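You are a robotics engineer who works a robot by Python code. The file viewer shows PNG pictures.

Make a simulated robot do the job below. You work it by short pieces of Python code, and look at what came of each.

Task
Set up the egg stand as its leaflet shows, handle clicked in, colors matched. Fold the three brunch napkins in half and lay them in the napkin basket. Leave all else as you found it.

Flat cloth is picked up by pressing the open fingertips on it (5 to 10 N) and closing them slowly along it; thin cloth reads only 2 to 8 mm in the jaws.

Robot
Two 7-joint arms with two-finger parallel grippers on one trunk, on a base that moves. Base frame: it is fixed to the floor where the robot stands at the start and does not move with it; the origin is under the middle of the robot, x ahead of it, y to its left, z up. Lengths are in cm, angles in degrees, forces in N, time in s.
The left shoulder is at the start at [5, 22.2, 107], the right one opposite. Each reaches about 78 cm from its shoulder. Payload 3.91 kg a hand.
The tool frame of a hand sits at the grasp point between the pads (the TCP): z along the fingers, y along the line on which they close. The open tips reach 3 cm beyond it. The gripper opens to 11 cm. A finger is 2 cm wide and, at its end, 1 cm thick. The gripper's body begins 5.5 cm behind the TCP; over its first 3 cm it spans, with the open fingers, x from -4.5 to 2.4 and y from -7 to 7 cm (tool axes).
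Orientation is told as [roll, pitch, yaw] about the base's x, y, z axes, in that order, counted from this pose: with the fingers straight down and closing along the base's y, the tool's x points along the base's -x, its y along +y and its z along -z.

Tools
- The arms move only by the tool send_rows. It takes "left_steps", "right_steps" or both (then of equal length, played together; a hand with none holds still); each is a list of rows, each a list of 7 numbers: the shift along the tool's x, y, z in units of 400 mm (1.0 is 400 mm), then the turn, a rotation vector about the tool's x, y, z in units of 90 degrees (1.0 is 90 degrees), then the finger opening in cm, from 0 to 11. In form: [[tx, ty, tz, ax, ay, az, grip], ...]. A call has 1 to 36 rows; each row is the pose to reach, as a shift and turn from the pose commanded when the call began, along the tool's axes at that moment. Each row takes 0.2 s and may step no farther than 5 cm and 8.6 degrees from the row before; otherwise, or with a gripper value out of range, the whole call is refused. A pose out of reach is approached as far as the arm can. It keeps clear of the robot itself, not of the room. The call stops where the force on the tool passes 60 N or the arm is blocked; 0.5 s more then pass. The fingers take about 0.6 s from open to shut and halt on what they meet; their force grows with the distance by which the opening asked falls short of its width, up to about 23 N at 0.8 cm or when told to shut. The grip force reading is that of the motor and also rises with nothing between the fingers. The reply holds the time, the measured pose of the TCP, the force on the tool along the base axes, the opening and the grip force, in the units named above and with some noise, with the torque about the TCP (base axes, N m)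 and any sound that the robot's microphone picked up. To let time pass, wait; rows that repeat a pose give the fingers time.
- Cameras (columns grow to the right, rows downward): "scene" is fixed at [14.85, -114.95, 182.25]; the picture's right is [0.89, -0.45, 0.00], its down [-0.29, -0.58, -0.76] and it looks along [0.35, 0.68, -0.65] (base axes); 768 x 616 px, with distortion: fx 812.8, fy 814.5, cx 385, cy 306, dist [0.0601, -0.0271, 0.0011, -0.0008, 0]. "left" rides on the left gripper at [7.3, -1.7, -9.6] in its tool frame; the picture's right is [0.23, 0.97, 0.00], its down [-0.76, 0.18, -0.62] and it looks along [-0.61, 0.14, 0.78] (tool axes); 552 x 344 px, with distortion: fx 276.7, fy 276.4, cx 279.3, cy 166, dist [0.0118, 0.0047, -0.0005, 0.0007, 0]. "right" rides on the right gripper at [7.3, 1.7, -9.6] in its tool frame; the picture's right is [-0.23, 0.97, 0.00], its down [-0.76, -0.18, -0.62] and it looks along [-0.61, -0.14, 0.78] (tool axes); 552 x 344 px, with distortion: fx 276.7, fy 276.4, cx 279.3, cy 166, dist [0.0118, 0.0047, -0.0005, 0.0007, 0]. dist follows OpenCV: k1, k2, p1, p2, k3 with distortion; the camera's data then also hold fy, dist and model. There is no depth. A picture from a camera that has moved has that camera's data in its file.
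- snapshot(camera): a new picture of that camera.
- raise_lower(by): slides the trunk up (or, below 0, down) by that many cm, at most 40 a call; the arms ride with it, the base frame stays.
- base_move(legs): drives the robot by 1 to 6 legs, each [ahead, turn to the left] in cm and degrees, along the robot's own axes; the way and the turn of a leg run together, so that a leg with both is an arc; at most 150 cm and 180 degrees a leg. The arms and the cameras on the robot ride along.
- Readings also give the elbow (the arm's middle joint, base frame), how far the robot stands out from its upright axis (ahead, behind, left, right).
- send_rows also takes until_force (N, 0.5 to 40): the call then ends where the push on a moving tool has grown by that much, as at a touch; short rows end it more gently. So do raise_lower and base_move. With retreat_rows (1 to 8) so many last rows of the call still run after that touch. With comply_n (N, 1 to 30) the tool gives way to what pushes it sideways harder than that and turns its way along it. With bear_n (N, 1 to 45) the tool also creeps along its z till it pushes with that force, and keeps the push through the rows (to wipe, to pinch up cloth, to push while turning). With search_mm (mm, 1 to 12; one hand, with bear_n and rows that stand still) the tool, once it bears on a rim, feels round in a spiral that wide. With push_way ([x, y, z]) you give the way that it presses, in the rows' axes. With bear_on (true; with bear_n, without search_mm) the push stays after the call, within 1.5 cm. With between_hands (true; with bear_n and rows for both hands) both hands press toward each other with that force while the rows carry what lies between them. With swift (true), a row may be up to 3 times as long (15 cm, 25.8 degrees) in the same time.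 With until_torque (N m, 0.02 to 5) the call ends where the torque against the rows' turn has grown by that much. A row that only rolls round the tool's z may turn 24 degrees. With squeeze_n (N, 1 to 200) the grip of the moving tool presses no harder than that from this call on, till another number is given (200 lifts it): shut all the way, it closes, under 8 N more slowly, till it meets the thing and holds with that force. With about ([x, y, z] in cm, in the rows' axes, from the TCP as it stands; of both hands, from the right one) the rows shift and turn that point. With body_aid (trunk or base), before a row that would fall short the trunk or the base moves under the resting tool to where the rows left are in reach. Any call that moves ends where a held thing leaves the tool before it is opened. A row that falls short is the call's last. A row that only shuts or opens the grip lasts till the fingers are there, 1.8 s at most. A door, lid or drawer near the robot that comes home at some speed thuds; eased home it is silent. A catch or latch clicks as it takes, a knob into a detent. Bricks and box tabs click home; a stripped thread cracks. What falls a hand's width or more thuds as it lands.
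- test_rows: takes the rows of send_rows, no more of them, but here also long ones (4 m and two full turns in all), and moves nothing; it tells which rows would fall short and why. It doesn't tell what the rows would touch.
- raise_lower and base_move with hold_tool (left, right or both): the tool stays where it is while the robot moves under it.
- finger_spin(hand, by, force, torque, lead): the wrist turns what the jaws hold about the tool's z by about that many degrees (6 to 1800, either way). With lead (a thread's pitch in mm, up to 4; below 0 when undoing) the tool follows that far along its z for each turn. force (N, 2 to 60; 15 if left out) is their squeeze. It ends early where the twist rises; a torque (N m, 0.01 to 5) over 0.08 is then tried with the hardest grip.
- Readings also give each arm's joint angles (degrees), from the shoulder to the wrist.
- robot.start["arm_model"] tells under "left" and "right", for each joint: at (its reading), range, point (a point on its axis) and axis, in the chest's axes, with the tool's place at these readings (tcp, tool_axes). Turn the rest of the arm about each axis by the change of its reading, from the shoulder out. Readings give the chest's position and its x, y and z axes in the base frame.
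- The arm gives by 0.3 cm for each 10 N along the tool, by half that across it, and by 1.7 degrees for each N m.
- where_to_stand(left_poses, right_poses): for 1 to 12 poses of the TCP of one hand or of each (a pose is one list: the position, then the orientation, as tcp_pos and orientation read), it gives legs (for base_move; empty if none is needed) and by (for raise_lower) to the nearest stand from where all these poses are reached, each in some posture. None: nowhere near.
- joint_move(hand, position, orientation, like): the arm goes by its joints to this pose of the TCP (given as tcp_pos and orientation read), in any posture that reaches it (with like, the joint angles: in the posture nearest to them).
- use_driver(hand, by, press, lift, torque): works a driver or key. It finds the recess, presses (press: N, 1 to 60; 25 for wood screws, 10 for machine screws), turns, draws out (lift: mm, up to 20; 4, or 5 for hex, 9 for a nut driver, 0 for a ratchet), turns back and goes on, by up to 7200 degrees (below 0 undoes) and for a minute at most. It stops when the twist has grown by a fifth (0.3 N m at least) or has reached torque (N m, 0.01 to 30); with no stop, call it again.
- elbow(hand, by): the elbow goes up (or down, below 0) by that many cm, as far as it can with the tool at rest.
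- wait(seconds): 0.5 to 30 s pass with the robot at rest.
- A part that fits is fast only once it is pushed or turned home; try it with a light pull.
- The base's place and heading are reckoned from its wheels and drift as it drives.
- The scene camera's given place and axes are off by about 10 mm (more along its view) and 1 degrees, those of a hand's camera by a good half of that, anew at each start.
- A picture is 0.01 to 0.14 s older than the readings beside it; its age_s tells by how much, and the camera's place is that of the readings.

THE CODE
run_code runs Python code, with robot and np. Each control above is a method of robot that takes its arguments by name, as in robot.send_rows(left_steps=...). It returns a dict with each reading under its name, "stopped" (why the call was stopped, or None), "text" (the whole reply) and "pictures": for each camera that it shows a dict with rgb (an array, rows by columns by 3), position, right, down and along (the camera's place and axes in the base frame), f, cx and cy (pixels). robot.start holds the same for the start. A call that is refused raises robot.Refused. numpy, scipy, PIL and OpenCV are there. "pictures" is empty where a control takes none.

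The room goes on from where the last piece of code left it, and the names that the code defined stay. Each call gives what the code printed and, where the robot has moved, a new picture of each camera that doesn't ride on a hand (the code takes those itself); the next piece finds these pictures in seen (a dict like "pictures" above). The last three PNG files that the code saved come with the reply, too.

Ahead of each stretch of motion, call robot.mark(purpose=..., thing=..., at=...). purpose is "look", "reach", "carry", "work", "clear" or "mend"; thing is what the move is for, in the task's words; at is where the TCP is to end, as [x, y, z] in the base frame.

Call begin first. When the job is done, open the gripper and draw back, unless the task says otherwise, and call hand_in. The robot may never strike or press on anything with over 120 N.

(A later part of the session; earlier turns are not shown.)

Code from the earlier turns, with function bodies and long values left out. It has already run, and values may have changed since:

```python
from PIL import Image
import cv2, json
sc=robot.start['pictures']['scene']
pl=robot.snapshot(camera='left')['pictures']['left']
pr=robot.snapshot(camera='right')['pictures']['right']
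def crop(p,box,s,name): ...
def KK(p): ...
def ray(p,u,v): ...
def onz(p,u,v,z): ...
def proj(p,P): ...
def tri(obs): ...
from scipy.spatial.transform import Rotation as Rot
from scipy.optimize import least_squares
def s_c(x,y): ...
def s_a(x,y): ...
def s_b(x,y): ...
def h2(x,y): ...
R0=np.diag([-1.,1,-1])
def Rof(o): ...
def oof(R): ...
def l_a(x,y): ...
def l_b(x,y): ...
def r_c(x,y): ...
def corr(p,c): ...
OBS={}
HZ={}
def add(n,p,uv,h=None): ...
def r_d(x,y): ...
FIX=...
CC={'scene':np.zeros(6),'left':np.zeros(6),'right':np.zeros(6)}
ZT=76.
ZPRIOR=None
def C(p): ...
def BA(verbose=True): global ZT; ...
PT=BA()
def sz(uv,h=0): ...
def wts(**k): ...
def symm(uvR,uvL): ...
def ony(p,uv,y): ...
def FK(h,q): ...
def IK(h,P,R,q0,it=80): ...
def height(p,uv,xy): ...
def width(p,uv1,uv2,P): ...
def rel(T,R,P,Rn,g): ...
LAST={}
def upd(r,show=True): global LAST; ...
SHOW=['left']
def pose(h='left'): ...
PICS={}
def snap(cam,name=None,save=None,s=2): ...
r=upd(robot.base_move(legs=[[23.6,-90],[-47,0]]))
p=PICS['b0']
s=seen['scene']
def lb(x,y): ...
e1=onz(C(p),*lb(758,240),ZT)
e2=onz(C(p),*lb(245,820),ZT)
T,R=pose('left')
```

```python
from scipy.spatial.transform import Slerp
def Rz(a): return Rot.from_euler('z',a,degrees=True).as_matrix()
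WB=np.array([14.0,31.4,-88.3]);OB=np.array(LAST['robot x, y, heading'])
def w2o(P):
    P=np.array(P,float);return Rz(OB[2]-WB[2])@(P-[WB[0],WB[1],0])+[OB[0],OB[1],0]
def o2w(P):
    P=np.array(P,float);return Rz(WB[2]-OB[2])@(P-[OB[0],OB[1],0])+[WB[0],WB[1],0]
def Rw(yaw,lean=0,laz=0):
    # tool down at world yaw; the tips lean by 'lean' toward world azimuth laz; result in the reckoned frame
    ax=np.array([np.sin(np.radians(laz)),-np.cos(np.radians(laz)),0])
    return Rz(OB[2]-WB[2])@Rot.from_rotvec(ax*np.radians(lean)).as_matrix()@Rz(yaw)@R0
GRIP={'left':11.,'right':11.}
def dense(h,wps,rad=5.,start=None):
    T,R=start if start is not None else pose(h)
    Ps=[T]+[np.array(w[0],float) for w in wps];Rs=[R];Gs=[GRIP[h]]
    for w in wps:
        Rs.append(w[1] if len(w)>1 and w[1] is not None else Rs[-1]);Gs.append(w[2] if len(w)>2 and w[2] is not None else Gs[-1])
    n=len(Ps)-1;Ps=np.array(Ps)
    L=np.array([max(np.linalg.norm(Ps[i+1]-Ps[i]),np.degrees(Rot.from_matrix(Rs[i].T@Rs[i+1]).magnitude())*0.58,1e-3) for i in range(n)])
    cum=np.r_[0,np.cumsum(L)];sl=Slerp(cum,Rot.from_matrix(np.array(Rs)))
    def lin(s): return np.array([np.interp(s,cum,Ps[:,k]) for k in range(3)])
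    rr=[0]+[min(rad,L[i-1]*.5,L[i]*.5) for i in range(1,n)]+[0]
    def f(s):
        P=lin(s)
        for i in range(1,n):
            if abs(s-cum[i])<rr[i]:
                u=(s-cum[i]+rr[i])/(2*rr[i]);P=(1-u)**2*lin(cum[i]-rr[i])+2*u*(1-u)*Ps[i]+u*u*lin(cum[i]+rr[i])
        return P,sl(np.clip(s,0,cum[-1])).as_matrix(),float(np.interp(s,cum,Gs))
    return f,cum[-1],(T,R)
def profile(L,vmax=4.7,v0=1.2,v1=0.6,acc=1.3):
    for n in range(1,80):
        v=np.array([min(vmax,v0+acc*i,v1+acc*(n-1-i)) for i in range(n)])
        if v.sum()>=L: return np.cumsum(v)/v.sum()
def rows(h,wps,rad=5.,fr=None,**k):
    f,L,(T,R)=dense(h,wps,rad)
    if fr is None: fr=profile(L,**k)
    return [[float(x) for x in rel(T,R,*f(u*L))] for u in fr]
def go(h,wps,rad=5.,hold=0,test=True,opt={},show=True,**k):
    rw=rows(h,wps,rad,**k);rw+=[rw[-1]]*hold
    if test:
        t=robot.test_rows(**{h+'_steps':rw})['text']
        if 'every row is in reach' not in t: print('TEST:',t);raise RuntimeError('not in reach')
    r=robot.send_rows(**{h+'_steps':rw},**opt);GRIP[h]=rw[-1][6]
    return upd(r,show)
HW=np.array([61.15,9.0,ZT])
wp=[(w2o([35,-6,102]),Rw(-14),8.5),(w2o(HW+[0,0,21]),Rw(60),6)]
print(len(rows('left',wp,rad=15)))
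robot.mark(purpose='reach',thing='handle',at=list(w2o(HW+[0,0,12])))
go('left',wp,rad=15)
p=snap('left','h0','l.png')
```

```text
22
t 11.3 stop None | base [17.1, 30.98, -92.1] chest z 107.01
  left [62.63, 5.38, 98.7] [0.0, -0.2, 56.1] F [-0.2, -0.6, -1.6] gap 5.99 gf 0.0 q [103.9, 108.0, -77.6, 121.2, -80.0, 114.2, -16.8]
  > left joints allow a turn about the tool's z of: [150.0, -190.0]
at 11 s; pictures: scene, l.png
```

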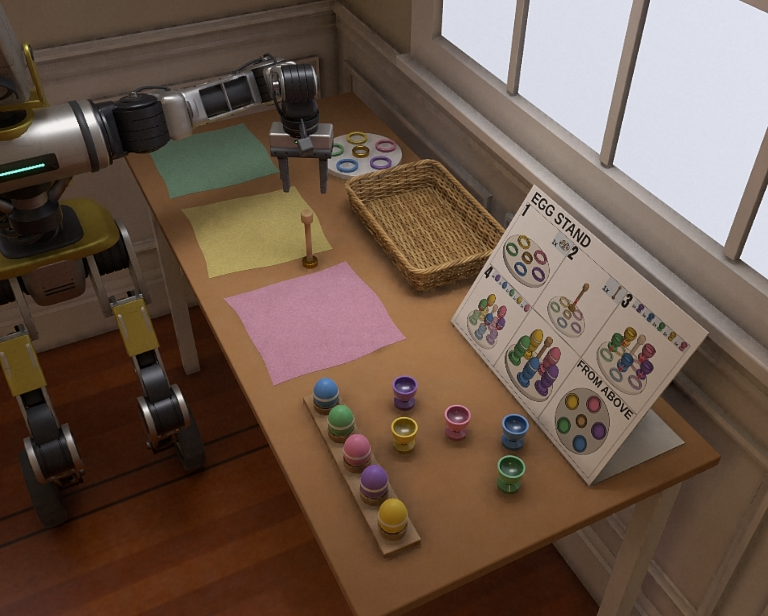

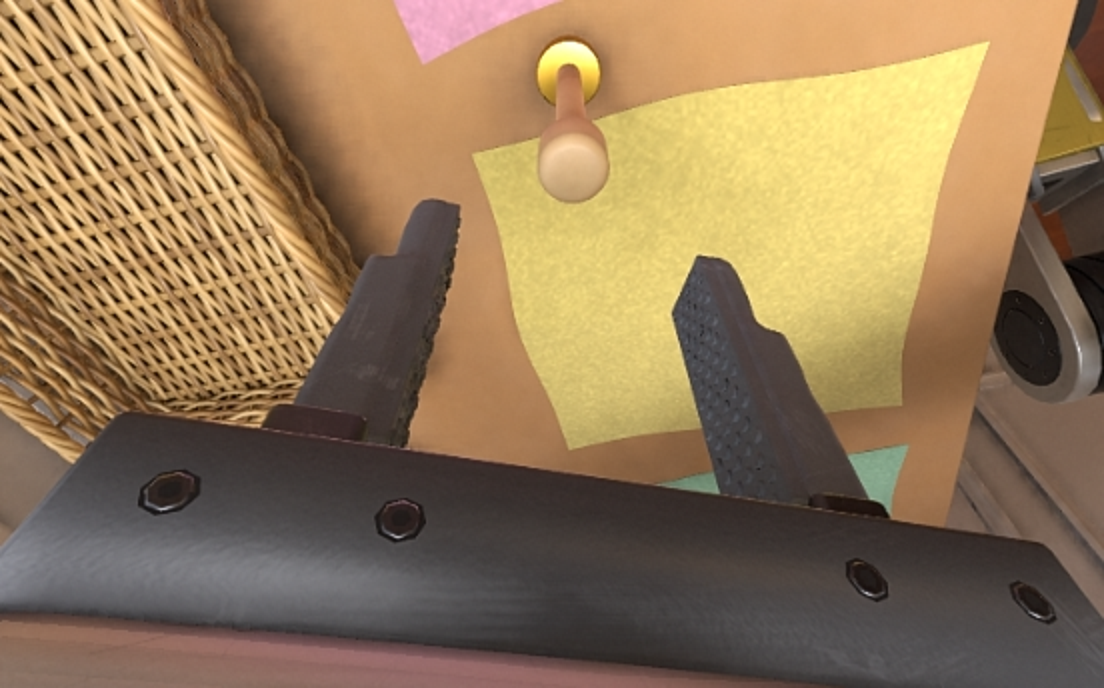

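```python
def montage(p,pts,name,r=12,s=10):
    tiles=[]
    img=cv2.copyMakeBorder(p['rgb'],40,40,40,40,cv2.BORDER_CONSTANT)
    for u,v in pts:
        iu,iv=int(round(u)),int(round(v))
        t=img[iv-r+40:iv+r+41,iu-r+40:iu+r+41];t=cv2.resize(t,None,fx=s,fy=s,interpolation=cv2.INTER_CUBIC).copy()
        c=(int((u-iu+r+.5)*s),int((v-iv+r+.5)*s));cv2.drawMarker(t,c,(255,0,0),cv2.MARKER_CROSS,12,1);tiles.append(t)
    while len(tiles)%5: tiles.append(np.zeros_like(tiles[0]))
    Image.fromarray(np.vstack([np.hstack(tiles[i:i+5]) for i in range(0,len(tiles),5)])).save(name)
p=PICS['h0'];s1=snap('scene','s1')
hp=dict(p4=h2(424,65),y2=h2(472,154),y1=h2(990,42),y3=h2(570,449),y4=h2(902,404),g4=h2(908,445),t1=h2(460,206),t2=h2(697,256),t3=h2(672,313))
montage(p,list(hp.values()),'a.png')
crop(p,(240,0,340,110),10,'b.png')
crop(s1,(140,130,360,290),6,'c.png')
```

```text
at 11 s; pictures: a.png, b.png, c.png
```

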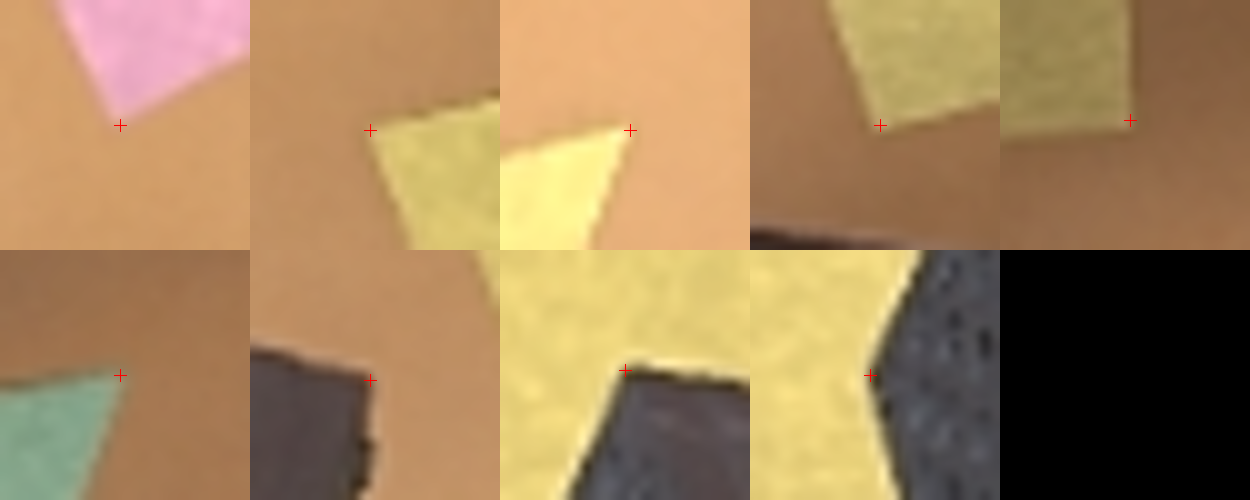

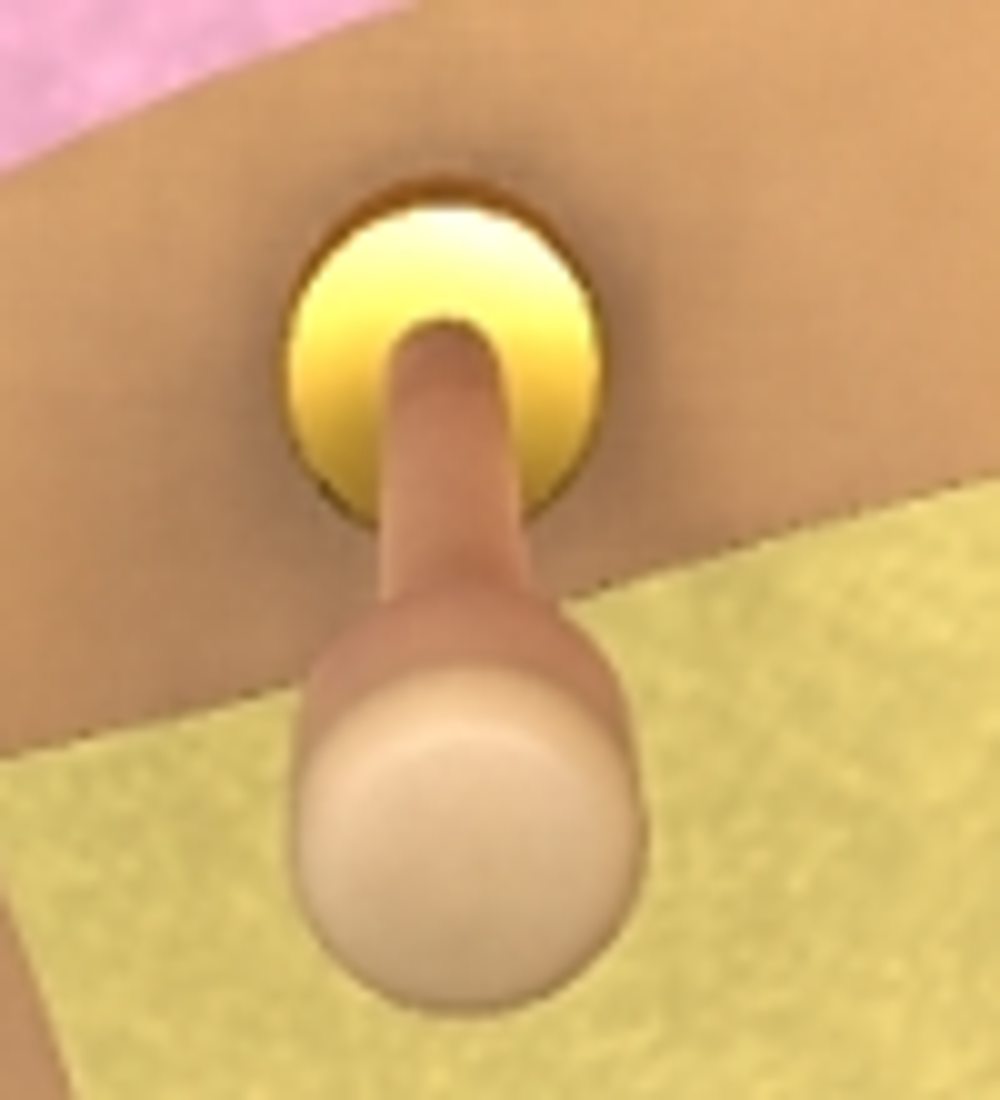

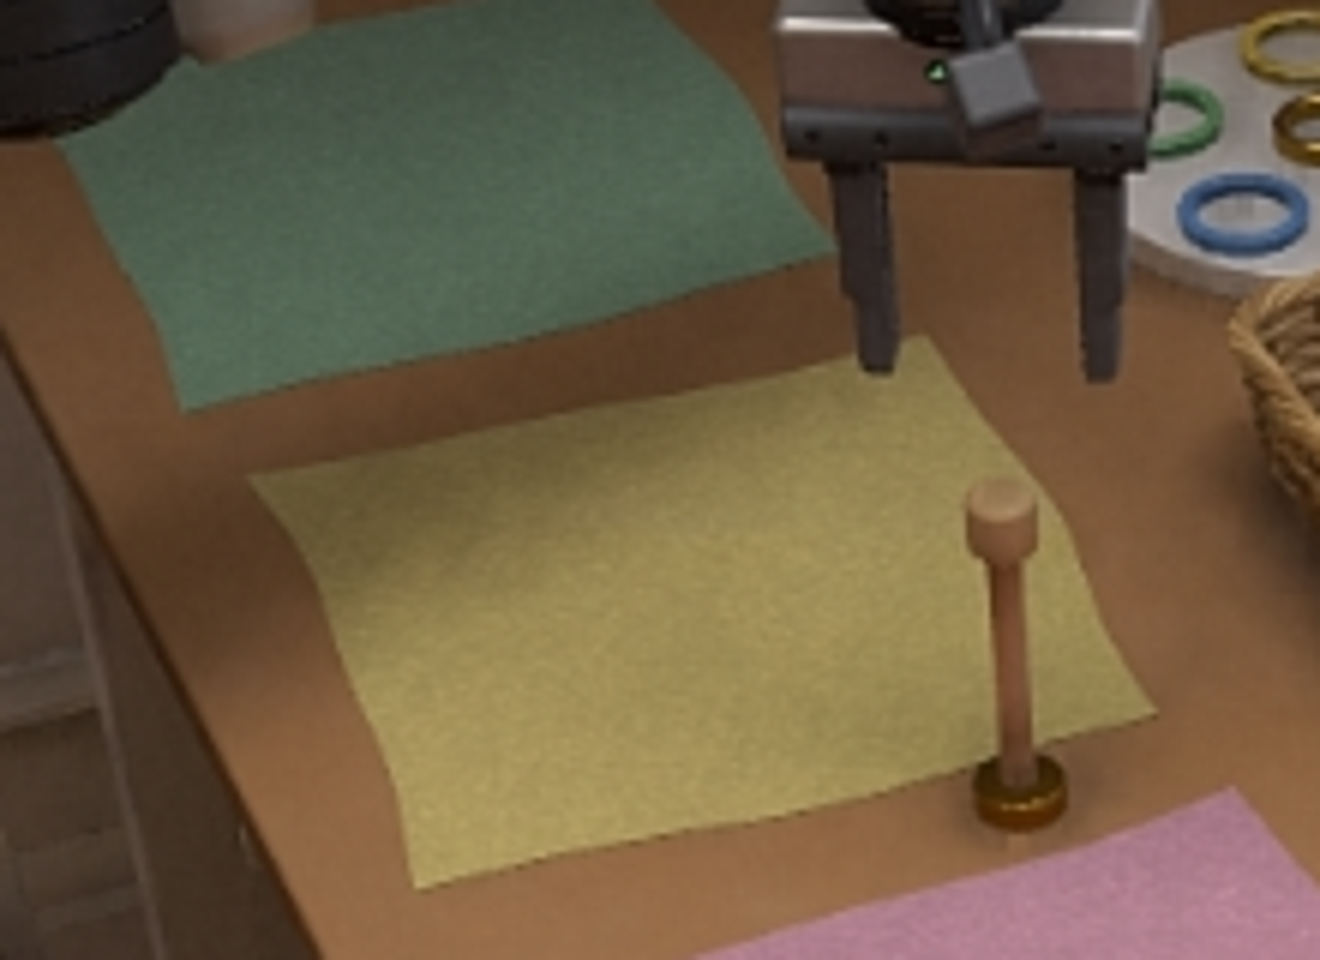

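```python
STN={0:dict(OB=np.zeros(3),WB=np.zeros(3)),1:dict(OB=OB.copy(),WB=WB.copy())};CUR=1
pl['stn']=0;pr['stn']=0;PICS['b0']['stn']=1;PICS['h0']['stn']=1
def stn_T(ob,wb):
    R=Rz(wb[2]-ob[2]);return R,np.array([wb[0],wb[1],0])-R@[ob[0],ob[1],0]
def toW(q,ob,wb):
    R,t=stn_T(ob,wb);q=dict(q);q['position']=R@q['position']+t
    for k in('right','down','along'):q[k]=R@q[k]
    return q
def CW(p):
    q=C(p)
    return q if p['cam']=='scene' else toW(q,STN[p['stn']]['OB'],STN[p['stn']]['WB'])
def snap(cam,name=None,save=None,s=2):
    p=robot.snapshot(camera=cam)['pictures'][cam];p['cam']=cam;p['stn']=CUR
    if cam!='scene': p['T'],p['R']=pose(cam)
    if name: PICS[name]=p
    if save: crop(p,(0,0,p['rgb'].shape[1],p['rgb'].shape[0]),s,save)
    return p
SFIX=[]  # scene views of points known in a station's reckoned frame
def fproj(p,P):
    d=P-p['position'];x=d@p['right'];y=d@p['down'];z=d@p['along'];x=x/z;y=y/z;k1,k2,p1,p2,k3=p['dist'];r2=x*x+y*y;k=1+k1*r2+k2*r2*r2
    return np.stack([p['f']*(x*k+2*p1*x*y+p2*(r2+2*x*x))+p['cx'],p['fy']*(y*k+p1*(r2+2*y*y)+2*p2*x*y)+p['cy']],-1)
def BA(verbose=True):
    global ZT,WB
    names=list(OBS);X0=[];ks=[k for k in STN if k>0 and (any(p.get('stn')==k and p['cam']!='scene' for o in OBS.values() for p,_,_ in o))]
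    for n in names:
        o=OBS[n]
        if n in HZ: X0.append(onz(CW(o[0][0]),o[0][1],o[0][2],ZT+HZ[n]))
        else: X0.append(tri([(CW(p),u,v) for p,u,v in o])[0])
    m=19+3*len(ks)
    x0=np.concatenate([CC['scene'],CC['left'],CC['right'],[ZT]]+[STN[k]['WB'] for k in ks]+[np.ravel(X0)])
    def res(x,rep=False):
        cc={'scene':x[:6],'left':x[6:12],'right':x[12:18]};zt=x[18];X=x[m:].reshape(-1,3);r=[];cache={}
        wb={k:x[19+3*i:22+3*i] for i,k in enumerate(ks)};wb[0]=np.zeros(3)
        def cp(p):
            if id(p) not in cache:
                q=corr(p,cc[p['cam']]);cache[id(p)]=q if p['cam']=='scene' else toW(q,STN[p['stn']]['OB'],wb[p['stn']])
            return cache[id(p)]
        for n,P in zip(names,X):
            for p,u,v in OBS[n]:
                e=fproj(cp(p),P)-[u,v]; r+=list(e/0.6)
                if rep and np.hypot(*e)>1.0: print('   res',n,p['cam'],p.get('stn'),e)
            if n in HZ: r.append((P[2]-zt-HZ[n])/0.1)
        for p,P,uv,s in FIX:
            e=fproj(corr(p,cc[p['cam']]),P)-uv; r+=list(e/s)
            if rep and np.hypot(*e)>1.5: print('   fix',p['cam'],e)
        for k,P,uv,s in SFIX:
            R,t=stn_T(STN[k]['OB'],wb[k]);e=fproj(cp(sc),R@P+t)-uv;r+=list(e/s)
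            if rep and np.hypot(*e)>1.0: print('   sfix',e)
        r+=list(x[:6]/[1,1,1.5,1,1,1]);r+=list(x[6:12]/[.4,.4,.5,.6,.6,.6]);r+=list(x[12:18]/[.4,.4,.5,.6,.6,.6])
        if ZPRIOR: r.append((zt-ZPRIOR)/0.05)
        return np.array(r)
    s=least_squares(res,x0,loss='soft_l1',f_scale=2.,max_nfev=30);x=s.x
    CC['scene'],CC['left'],CC['right']=x[:6],x[6:12],x[12:18];ZT=x[18]
    for i,k in enumerate(ks): STN[k]['WB']=x[19+3*i:22+3*i].copy()
    WB=STN[CUR]['WB']
    if verbose: res(x,True);print(CC,ZT,s.cost,WB)
    return dict(zip(names,x[m:].reshape(-1,3)))
def s_d(x,y): return (140+x/6-.5,130+y/6-.5)
add('y3',sc,s_d(925,334),.15);add('y4',sc,s_d(246,475),.15);add('g4',sc,s_d(183,412),.15)
hp['y3']=(hp['y3'][0]-.3,hp['y3'][1]+.8);hp['y4']=(hp['y4'][0]+.2,hp['y4'][1]+.7);hp['g4']=(hp['g4'][0]+.6,hp['g4'][1]-.4)
for n in('p4','y2','y1','y3','y4','g4'): add(n,p,hp[n])
add('p2',PICS['b0'],lb(443,802));add('bNL',PICS['b0'],lb(415,978));add('bFL',PICS['b0'],lb(567,1005));add('bFL',pl,l_a(665,640))
T,R=p['T'],p['R']
FIX+=[(p,T+R@[1,-3,3],hp['t1'],2),(p,T+R@[1,3,3],hp['t2'],2),(p,T+R@[-1,3,3],hp['t3'],2)]
SFIX+=[(1,T+R@[1,3.45,3],s_d(877,375),1),(1,T+R@[1,-3.45,3],s_d(1099,383),1)]
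PT=BA();print(PT)
def hb(x,y): return (240+x/10-.5,y/10-.5)
f=onz(C(p),*hb(444,372),ZT+1.0);print('foot',f,'knob',height(p,hb(468,850),f)-[0,0,ZT], 'tcp',T)
print(width(p,hb(283,372),hb(606,372),f),width(p,hb(290,840),hb(648,840),f+[0,0,11]))
fw=o2w(f);print(fw,height(sc,s_b(189,722),fw)-[0,0,ZT],height(sc,s_b(210,1055),fw)-[0,0,ZT],height(sc,s_b(210,1073),fw)-[0,0,ZT])
```

```text
res bNL left 1 [ 0.37 -1.05]
   fix left [ 1.91 -0.62]
   fix left [-0.87  1.91]
   fix right [-0.26  1.54]
   fix left [-2.12  1.08]
{'scene': array([ 0.13, -0.72, -0.63, -1.4 ,  0.16, -0.44]), 'left': array([-0.46, -0.18,  0.23,  0.1 ,  0.25, -0.  ]), 'right': array([-0.07, -0.37, -0.87,  0.16,  0.33, -0.06])} 77.68307769198292 13.598789816345382 [ 13.89  31.26 -87.92]
{'p1': array([41.57,  6.16, 77.83]), 'p2': array([ 42.09, -19.83,  77.83]), 'p3': array([ 68.28, -19.69,  77.85]), 'p4': array([67.8 ,  6.39, 77.79]), 'y1': array([40.97, 13.35, 77.87]), 'y2': array([67.19, 11.28, 77.84]), 'g3': array([67.98, 44.03, 77.82]), 'bNL': array([ 45.33, -25.57,  78.75]), 'bNR': array([ 44.29, -58.38,  78.74]), 'bFR': array([ 50.12, -58.51,  78.8 ]), 'y3': array([68.91, 37.19, 77.83]), 'y4': array([42.7 , 39.28, 77.84]), 'g4': array([41.78, 44.34, 77.83]), 'bFL': array([ 51.33, -25.81,  78.56])}
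foot [62.33  5.04 78.68] knob [62.34  5.04 12.92] tcp [62.63  5.38 98.7 ]
3.177852080095117 2.428890061020274
[60.89  8.66 78.68] [60.96  8.63 12.9 ] [60.9   8.66  1.04] [60.87  8.67  0.37]
at 11 s; pictures: none, as the robot has not moved
```

```python
Rh=Rof([0,0,56.1])
go('left',[([62.33,5.04,94.5],Rh,5),([62.33,5.04,90.5],Rh,4.5)],rad=2)
p=snap('left','h1','l.png')
def grip(h,g,sq=None,n=1,show=True):
    o={} if sq is None else dict(squeeze_n=sq)
    r=robot.send_rows(**{h+'_steps':[[0,0,0,0,0,0,g]]*n},**o);GRIP[h]=g
    return upd(r,show)
T,R=pose();print(proj(C(p),[62.33,5.04,90.6])*2+1,proj(C(p),[62.33,5.04,78.7])*2+1)
```

```text
t 12.6 stop None | base [17.1, 30.98, -92.1] chest z 107.08
  left [62.33, 4.99, 90.45] [0.0, 0.1, 56.0] F [0.6, 0.3, -0.6] gap 4.49 gf 0.1 q [91.8, 112.5, -86.2, 125.2, -87.4, 94.8, -18.9]
  > left joints allow a turn about the tool's z of: [150.0, -190.0]
[[574.94 342.12]] [[567.42 145.35]]
at 13 s; pictures: scene, l.png
```

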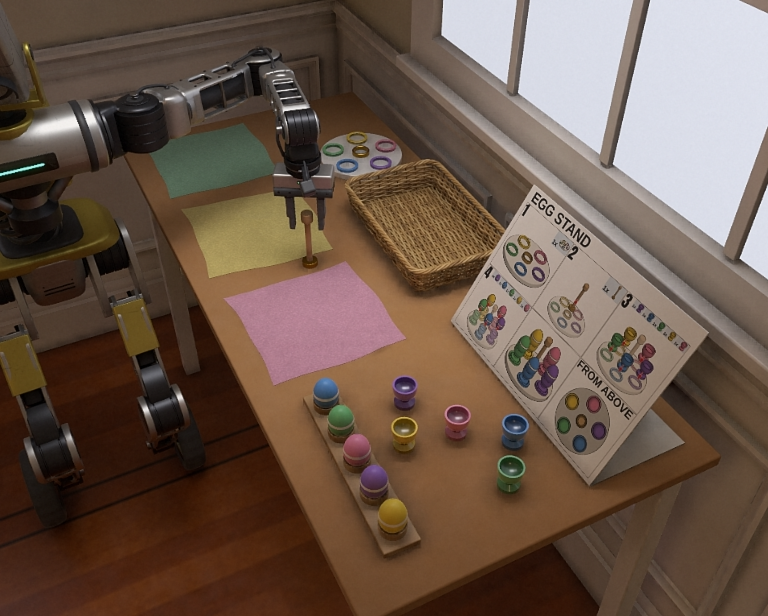

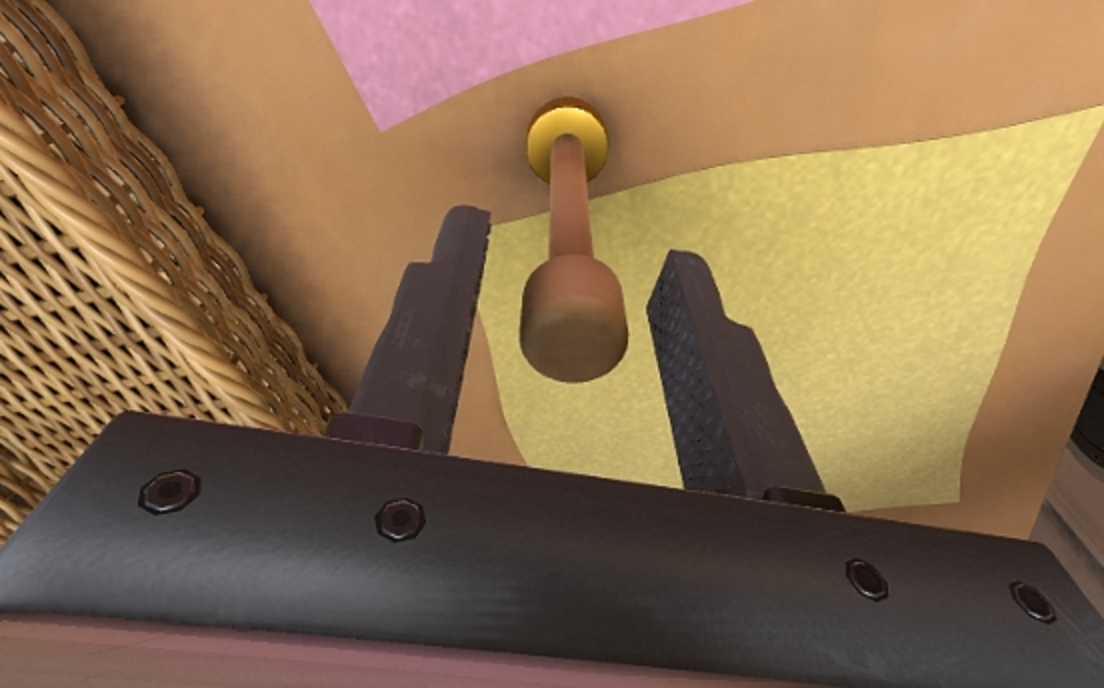

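```python
grip('left',0)
p=snap('left','h2')
assert 1.9<LAST['left_finger_gap']<2.7
SOCK=sz(s_b(565,282),2.4);print(SOCK,w2o(SOCK))
so=w2o(SOCK)
robot.mark(purpose='carry',thing='handle',at=[so[0],so[1],92.3])
T,R=pose()
go('left',[(T+[0,0,11.5],Rh),(w2o([74,30,102]),Rh),([so[0],so[1],97.0],Rh)],rad=7,vmax=4.2)
p=snap('left','h3','l.png')
crop(PICS['h2'],(230,30,350,200),6,'a.png')
```

```text
t 13.2 stop None | base [17.1, 30.98, -92.1] chest z 107.08
  left [62.34, 4.99, 90.47] [0.0, 0.1, 56.1] F [0.7, 0.2, -0.4] gap 2.28 gf 23.1 q [91.9, 112.5, -86.2, 125.2, -87.4, 94.8, -18.9]
  > left joints allow a turn about the tool's z of: [150.0, -190.0]
[87.95 41.09 80.08] [91.68 35.42 80.08]
t 16.9 stop None | base [17.1, 30.98, -92.1] chest z 107.13
  left [91.65, 35.57, 96.93] [0.0, 0.1, 56.0] F [-0.9, 0.6, -1.4] gap 2.28 gf 23.1 q [77.1, 130.9, -76.0, 52.8, -85.7, 98.4, -108.4]
  > left joints allow a turn about the tool's z of: [60.0, -280.0]
at 17 s; pictures: scene, l.png, a.png
```

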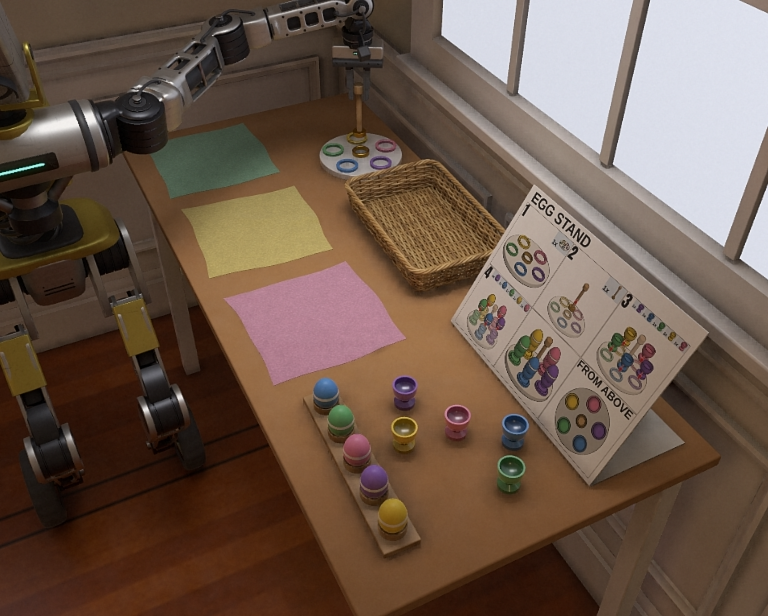

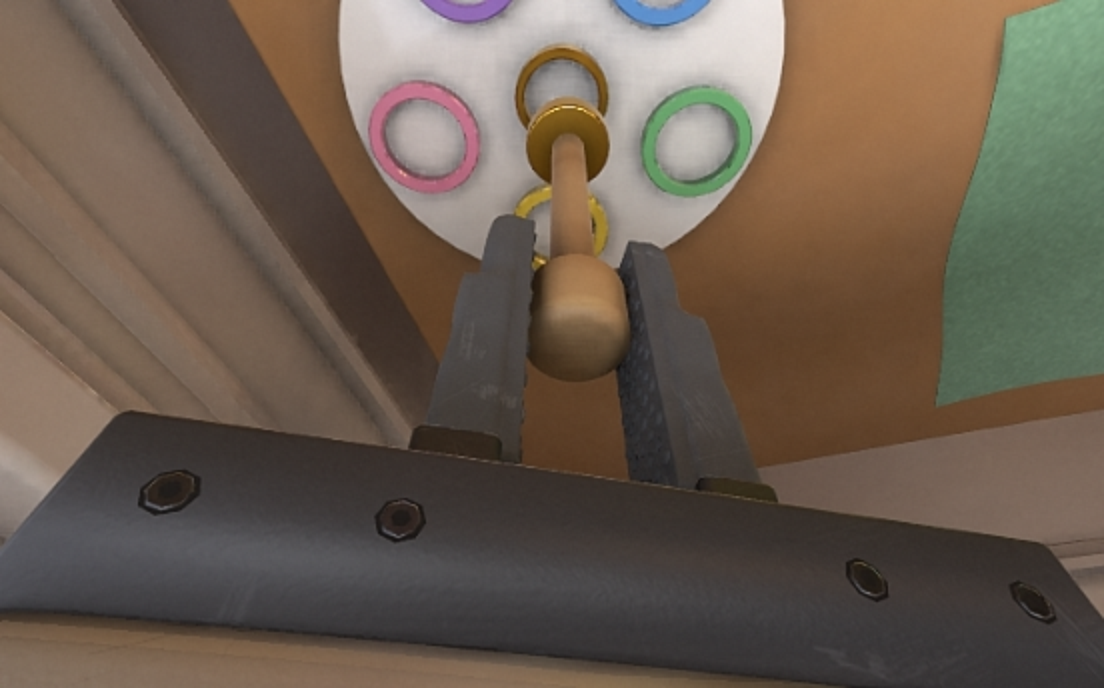

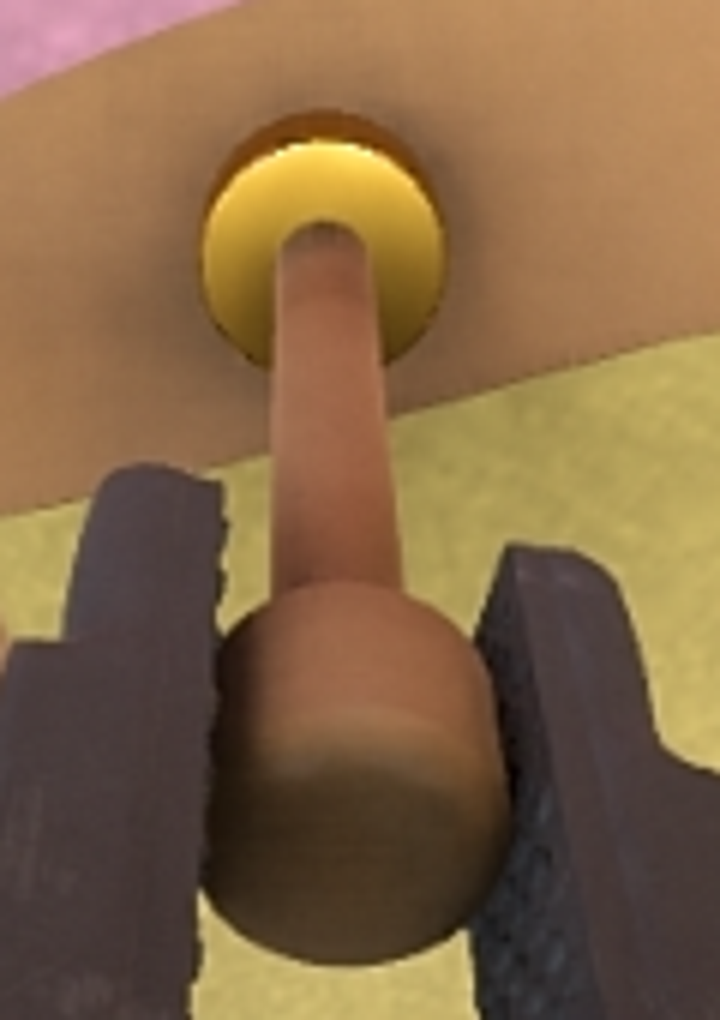

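```python
def ortho(q,c,z,half,ppc=40):
    n=int(2*half*ppc);g=(np.arange(n)+.5)/ppc-half
    X,Y=np.meshgrid(c[0]+g,c[1]-g);uv=fproj(q,np.stack([X,Y,np.full_like(X,z)],-1)).astype(np.float32)
    return cv2.remap(q['rgb'],uv[...,0],uv[...,1],cv2.INTER_CUBIC)
def samp(q,P):
    uv=fproj(q,P).astype(np.float32);im=q['rgb'].astype(np.float32)
    v=cv2.remap(im,uv[...,0],uv[...,1],cv2.INTER_CUBIC,borderMode=cv2.BORDER_REPLICATE)
    ok=(uv[...,0]>1)&(uv[...,0]<im.shape[1]-2)&(uv[...,1]>1)&(uv[...,1]<im.shape[0]-2)
    return v,ok
def chroma(v): return v/(v.sum(-1,keepdims=True)+20)
def fitcirc(q,c,z,r,w=0.3,ang=None,feat='chroma',fixr=False,it=3):
    c=np.array(c[:2],float);A=np.radians(np.arange(0,360,4) if ang is None else ang)
    for k in range(it):
        rs=r+np.arange(-w,w+1e-6,0.02);D=np.stack([np.cos(A),np.sin(A)],1)
        P=np.concatenate([c+rs[None,:,None]*D[:,None,:],np.full((len(A),len(rs),1),z)],-1)
        v,ok=samp(q,P);f=chroma(v) if feat=='chroma' else v
        from scipy.ndimage import gaussian_filter1d as gf
        g=np.linalg.norm(gf(f,2,axis=1,order=1,mode='nearest'),axis=-1);i=g.argmax(1);s=g.max(1)
        good=ok.all(1)&(i>1)&(i<len(rs)-2);good&=s>0.35*np.percentile(s[good],70)
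        E=(c+rs[i][:,None]*D)[good]
        fun=lambda x:np.linalg.norm(E-x[:2],axis=1)-(r if fixr else x[2])
        o=least_squares(fun,np.r_[c,r],loss='cauchy',f_scale=0.03);c=o.x[:2]
        if not fixr:r=o.x[2]
    e=np.abs(fun(o.x))
    return np.r_[c,r],int((e<0.05).sum()),len(A)
p=PICS['h3'];q=C(p)
Image.fromarray(ortho(q,so,ZT+2.0,11,50)).save('a.png')
crop(p,(235,10,335,110),10,'b.png')
for n,uv in dict(P=h2(425,137),G=h2(697,141),S=h2(561,95)).items():
    suv={'P':s_b(740,245),'G':s_b(372,272),'S':s_b(565,282)}[n]
    X,e=tri([(CW(p),*uv),(C(sc),*suv)]);print(n,X-[0,0,ZT],e,w2o(X))
for z in (1.5,2,2.5):
  print(z,[fitcirc(q,onz(q,*uv,ZT+z),ZT+z,2.6) for uv in (h2(425,137),h2(697,141))])
```

```text
P [94.65 40.83  2.27] [0.05, 0.05] [98.35 34.66 79.96]
G [82.34 44.71  2.28] [0.08, 0.08] [86.35 39.44 79.96]
S [87.91 40.8   2.57] [0.09, 0.09] [91.62 35.12 80.25]
1.5 [(array([98.75, 34.99,  2.71]), 75, 90), (array([86.43, 39.91,  2.67]), 74, 90)]
2 [(array([98.58, 34.87,  2.66]), 79, 90), (array([86.48, 39.7 ,  2.62]), 71, 90)]
2.5 [(array([98.41, 34.75,  2.61]), 79, 90), (array([86.53, 39.48,  2.57]), 73, 90)]
at 17 s; pictures: a.png, b.png
```

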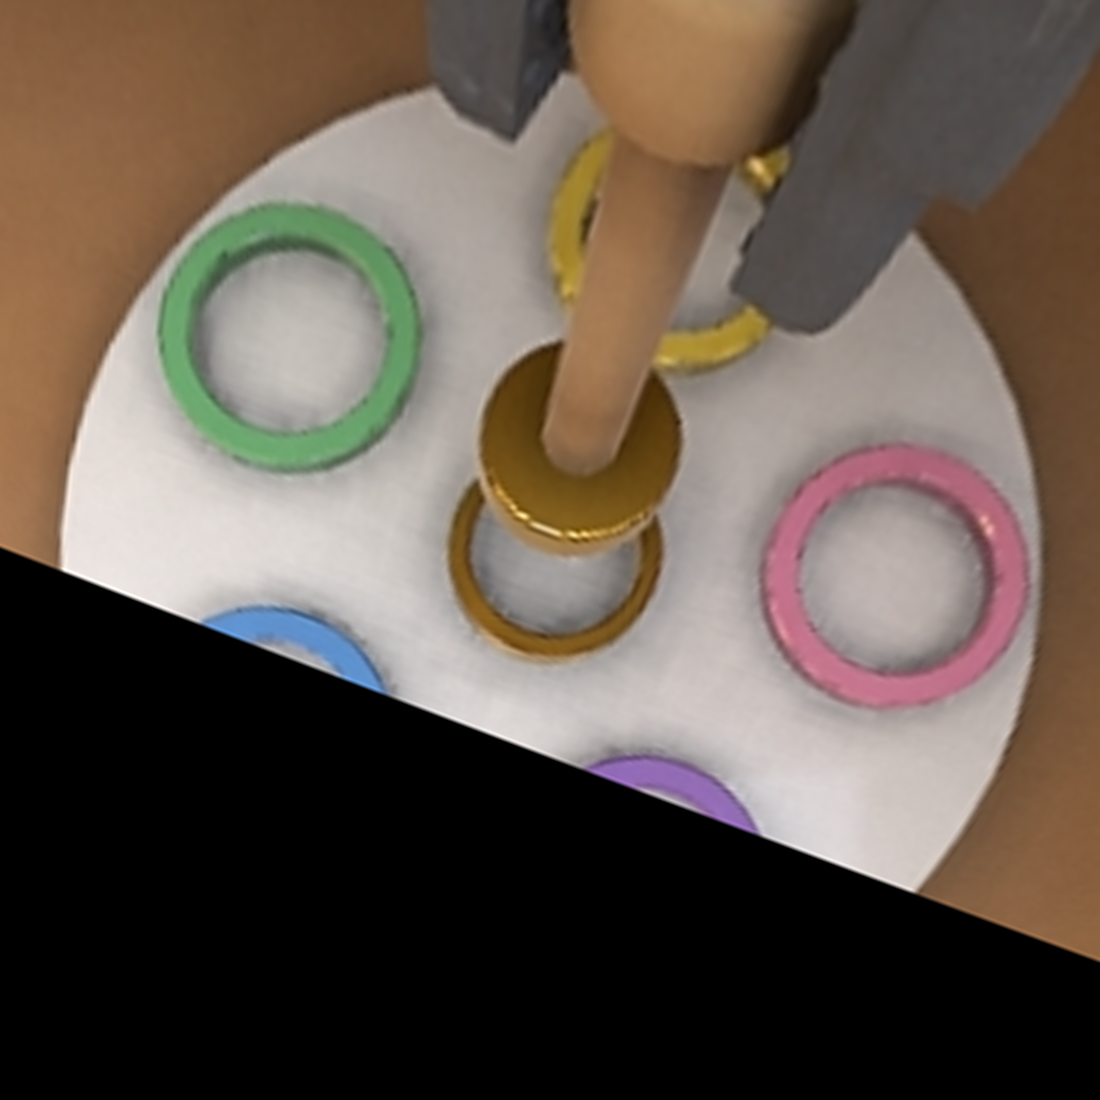

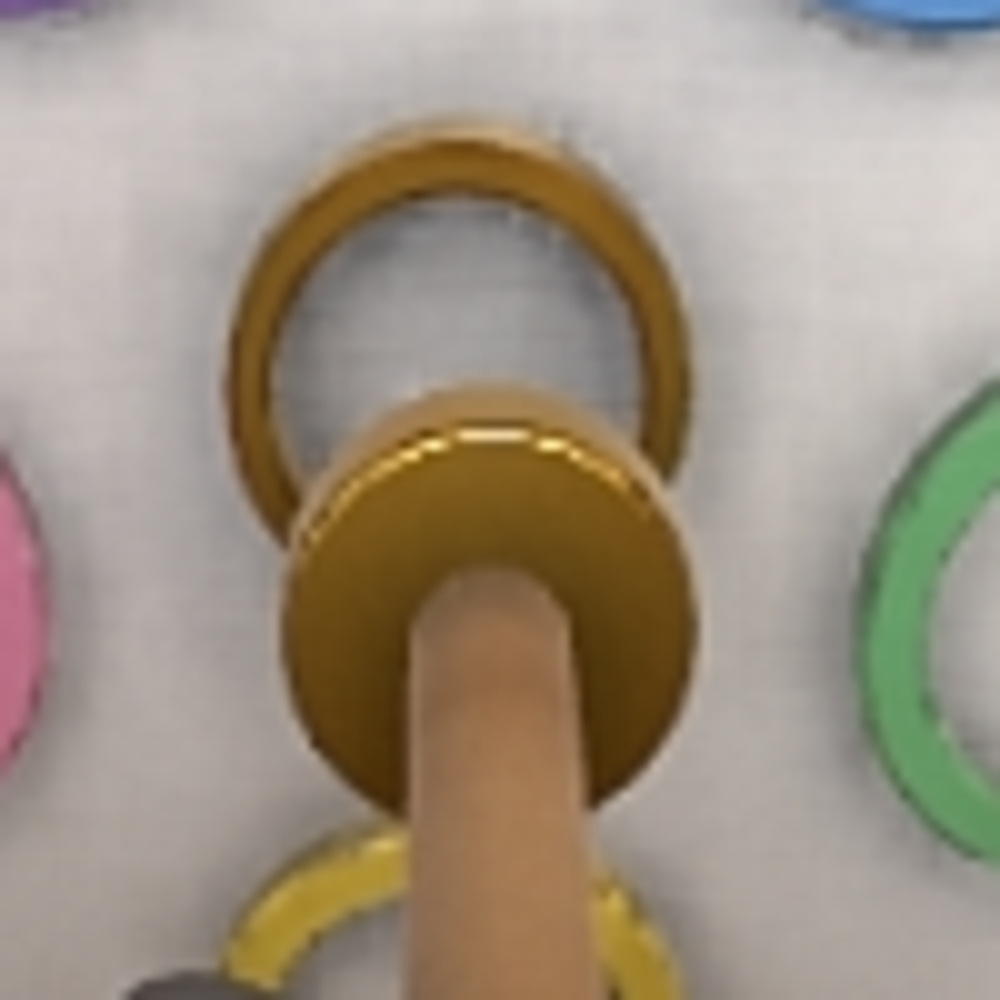

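```python
T=p['T'];zf=T[2]-(90.47-ZT)
def hb2(x,y): return (235+x/10-.5,10+y/10-.5)
def circ_pts(q,pts,z):
    E=np.array([onz(q,*uv,z)[:2] for uv in pts]);o=least_squares(lambda x:np.linalg.norm(E-x[:2],axis=1)-x[2],np.r_[E.mean(0),1.6]);return o.x,np.abs(o.fun).max()
for h in (2.2,2.5,2.8):
    print('sock',h,fitcirc(q,onz(q,*hb2(457,390),ZT+h),ZT+h,1.68,w=.2,ang=np.arange(160,345,3)),
       circ_pts(q,[hb2(*x) for x in[(270,400),(290,290),(360,218),(457,193),(560,225),(625,310),(644,400)]],ZT+h))
print('foot top',circ_pts(q,[hb2(*x) for x in[(280,630),(310,530),(390,455),(490,430),(590,455),(668,530),(700,630),(670,745),(600,805),(395,810),(310,735)]],zf+1.0))
print('foot bot',circ_pts(q,[hb2(*x) for x in[(300,515),(350,440),(420,395),(490,384),(560,395),(630,440),(678,510)]],zf))
q2=C(PICS['h2']);print('foot before',fitcirc(q2,[62.33,5.04],ZT+1,1.6,w=.2,ang=np.r_[np.arange(-40,30,3),np.arange(100,170,3)]),PICS['h2']['T'])
print('foot now',fitcirc(q,T,zf+1,1.6,w=.2,ang=np.r_[np.arange(-40,30,3),np.arange(100,170,3)],feat='rgb'),T)
print('disc',fitcirc(q,so,ZT+1.6,9.9,w=.4,ang=np.r_[np.arange(-35,35,2),np.arange(110,180,2)]))
for n,uv in dict(V=h2(465,-20),B=h2(660,-20),Y=h2(562,226)).items(): print(n,fitcirc(q,onz(q,*uv,ZT+2.2),ZT+2.2,2.62,w=.5,fixr=True))
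```

```text
sock 2.2 (array([91.78, 35.39,  1.72]), 62, 62) (array([91.8 , 35.35,  1.7 ]), np.float64(0.022749366296606732))
sock 2.5 (array([91.75, 35.31,  1.7 ]), 62, 62) (array([91.77, 35.27,  1.68]), np.float64(0.022490877823184485))
sock 2.8 (array([91.73, 35.23,  1.68]), 62, 62) (array([91.74, 35.19,  1.67]), np.float64(0.022232389348851855))
foot top (array([91.68, 35.76,  1.59]), np.float64(0.04895209771982656))
foot bot (array([91.68, 35.75,  1.62]), np.float64(0.007227878894811024))
foot before (array([62.37,  5.11,  1.64]), 47, 48) [62.34  4.99 90.47]
foot now (array([91.69, 35.74,  1.6 ]), 48, 48) [91.65 35.57 96.93]
disc (array([91.74, 35.27, 10.  ]), 70, 70)
V (array([93.38, 28.71,  2.62]), 12, 90)
B (array([85.97, 31.62,  2.62]), 19, 90)
Y (array([94.19, 41.51,  2.62]), 24, 90)
at 17 s; pictures: none, as the robot has not moved
```

```python
Rh=Rof([0,0,56.0])
go('left',[([91.72,35.10,95.0],Rh),([91.72,35.10,93.6],Rh)],rad=1,vmax=1.5,v0=.8,v1=.4)
p=snap('left','h4');q=C(p);T=p['T'];zf=T[2]-(90.47-ZT)
crop(p,(235,20,335,120),10,'b.png')
print('disc',fitcirc(q,[91.74,35.27],ZT+1.6,10,w=.3,ang=np.r_[np.arange(-55,25,2),np.arange(120,200,2)]))
print('foot now',fitcirc(q,T+[.03,.18,0],zf+1,1.6,w=.12,ang=np.r_[np.arange(-40,30,3),np.arange(100,170,3)],feat='rgb'),T)
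```

```text
t 17.9 stop None | base [17.1, 30.98, -92.1] chest z 107.13
  left [91.72, 35.01, 93.58] [0.0, 0.1, 56.0] F [1.2, 0.7, -1.8] gap 2.28 gf 22.8 q [81.2, 130.9, -81.7, 55.2, -86.1, 94.6, -106.8]
  > left joints allow a turn about the tool's z of: [60.0, -280.0]
disc (array([91.72, 35.25,  9.99]), 68, 80)
foot now (array([91.72, 35.13,  1.63]), 27, 48) [91.72 35.01 93.58]
at 18 s; pictures: scene, b.png
```

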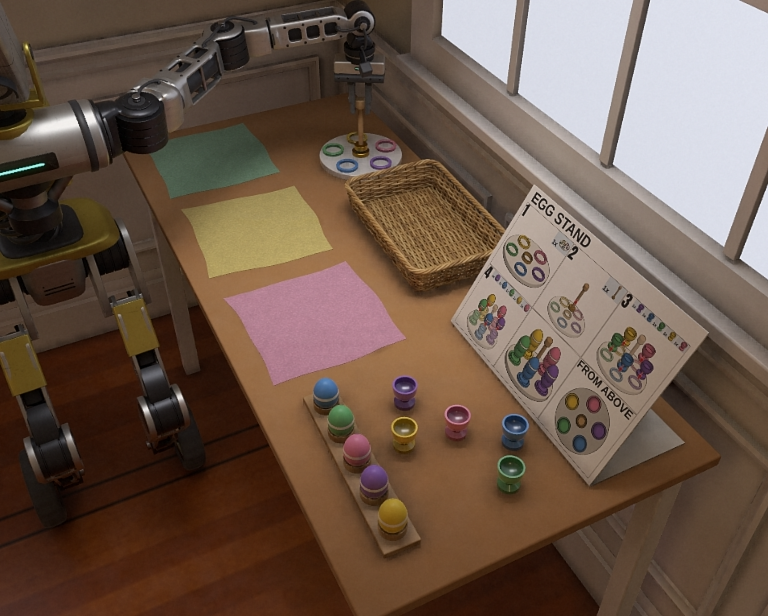

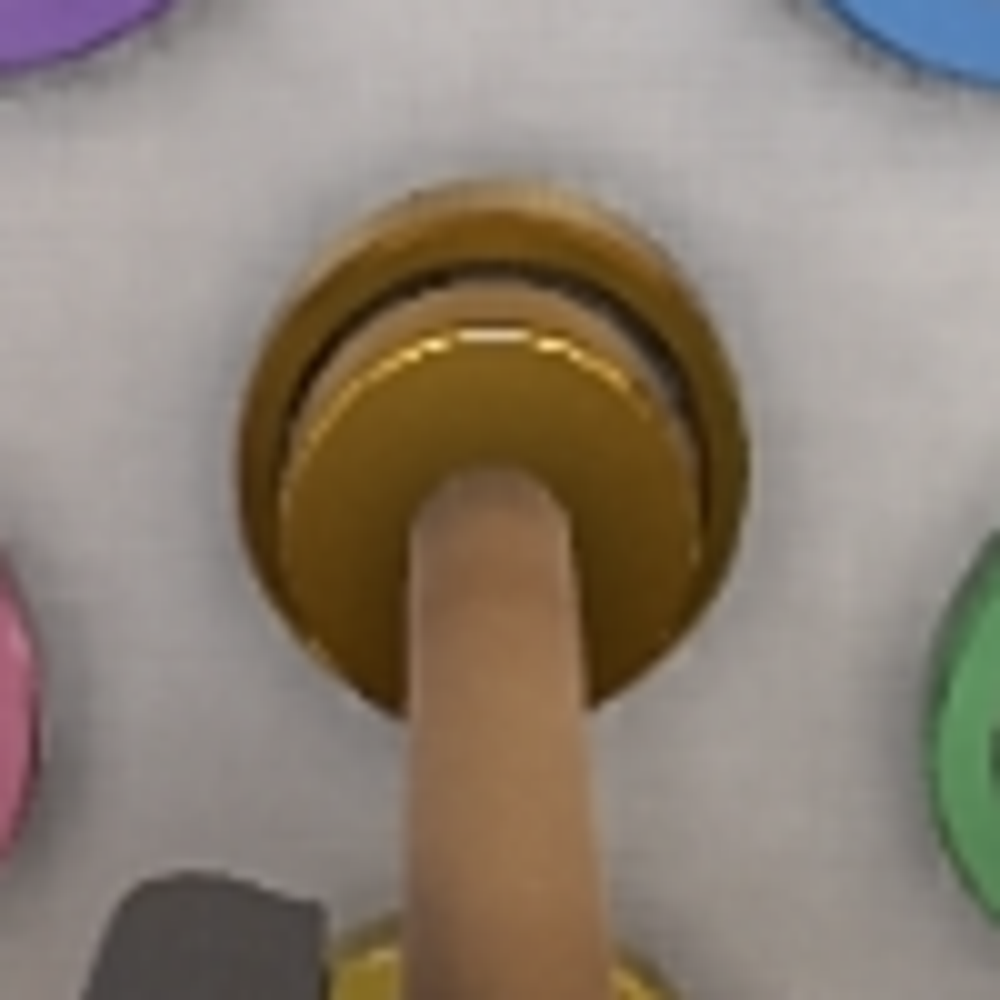

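```python
robot.mark(purpose='work',thing='handle',at=[91.72,35.08,92.0])
go('left',[([91.71,35.08,93.1],Rh),([91.71,35.08,91.2],Rh)],rad=.2,vmax=.3,v0=.3,v1=.2,opt=dict(until_force=22))
print(LAST['text'])
p=snap('left','h5');crop(p,(235,20,335,120),10,'b.png')
```

```text
t 20.0 stop None | base [17.1, 30.99, -92.1] chest z 107.15
  left [91.7, 35.16, 92.08] [-0.3, -0.1, 56.2] F [1.5, 3.0, 17.4] gap 2.28 gf 23.2 q [83.2, 131.0, -84.7, 55.6, -86.3, 92.4, -106.7]
  > left joints allow a turn about the tool's z of: [60.0, -280.0]
  > heard: snap
time_s: 20.0
left_tcp_pos: [91.7, 35.16, 92.08]
left_orientation: [-0.3, -0.1, 56.2]
left_ft_force: [1.5, 3.0, 17.4]
left_ft_torque: [-0.23, 0.04, -0.03]
left_finger_gap: 2.28
left_gripper_force: 23.2
left_joint angles: [83.2, 131.0, -84.7, 55.6, -86.3, 92.4, -106.7]
left_elbow: [63.7, 41.7, 109.5]
right_tcp_pos: [-38.87, 16.72, 103.49]
right_orientation: [0.0, 0.1, -92.2]
right_ft_force: [-1.8, -0.1, -0.1]
right_ft_torque: [-0.06, -0.04, 0.04]
right_finger_gap: 11.0
right_gripper_force: 0.0
right_joint angles: [122.3, 10.6, 76.3, 106.6, 57.8, 87.0, 59.7]
right_elbow: [-13.5, 2.6, 123.0]
left joints allow a turn about the tool's z of: [60.0, -280.0]
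trunk travel left (down, up): [-31.2, 17.0]
robot x, y, heading: [17.1, 30.99, -92.1]
stands out: [37.0, 29.0, 80.0, 62.0]
chest position: [17.07, 30.67, 107.15]
chest axes: [[-0.0388, -0.9992, 0.0], [0.9992, -0.0388, 0.0022], [-0.0022, 0.0, 1.0]]
heard: snap
at 20 s; pictures: scene, b.png
```

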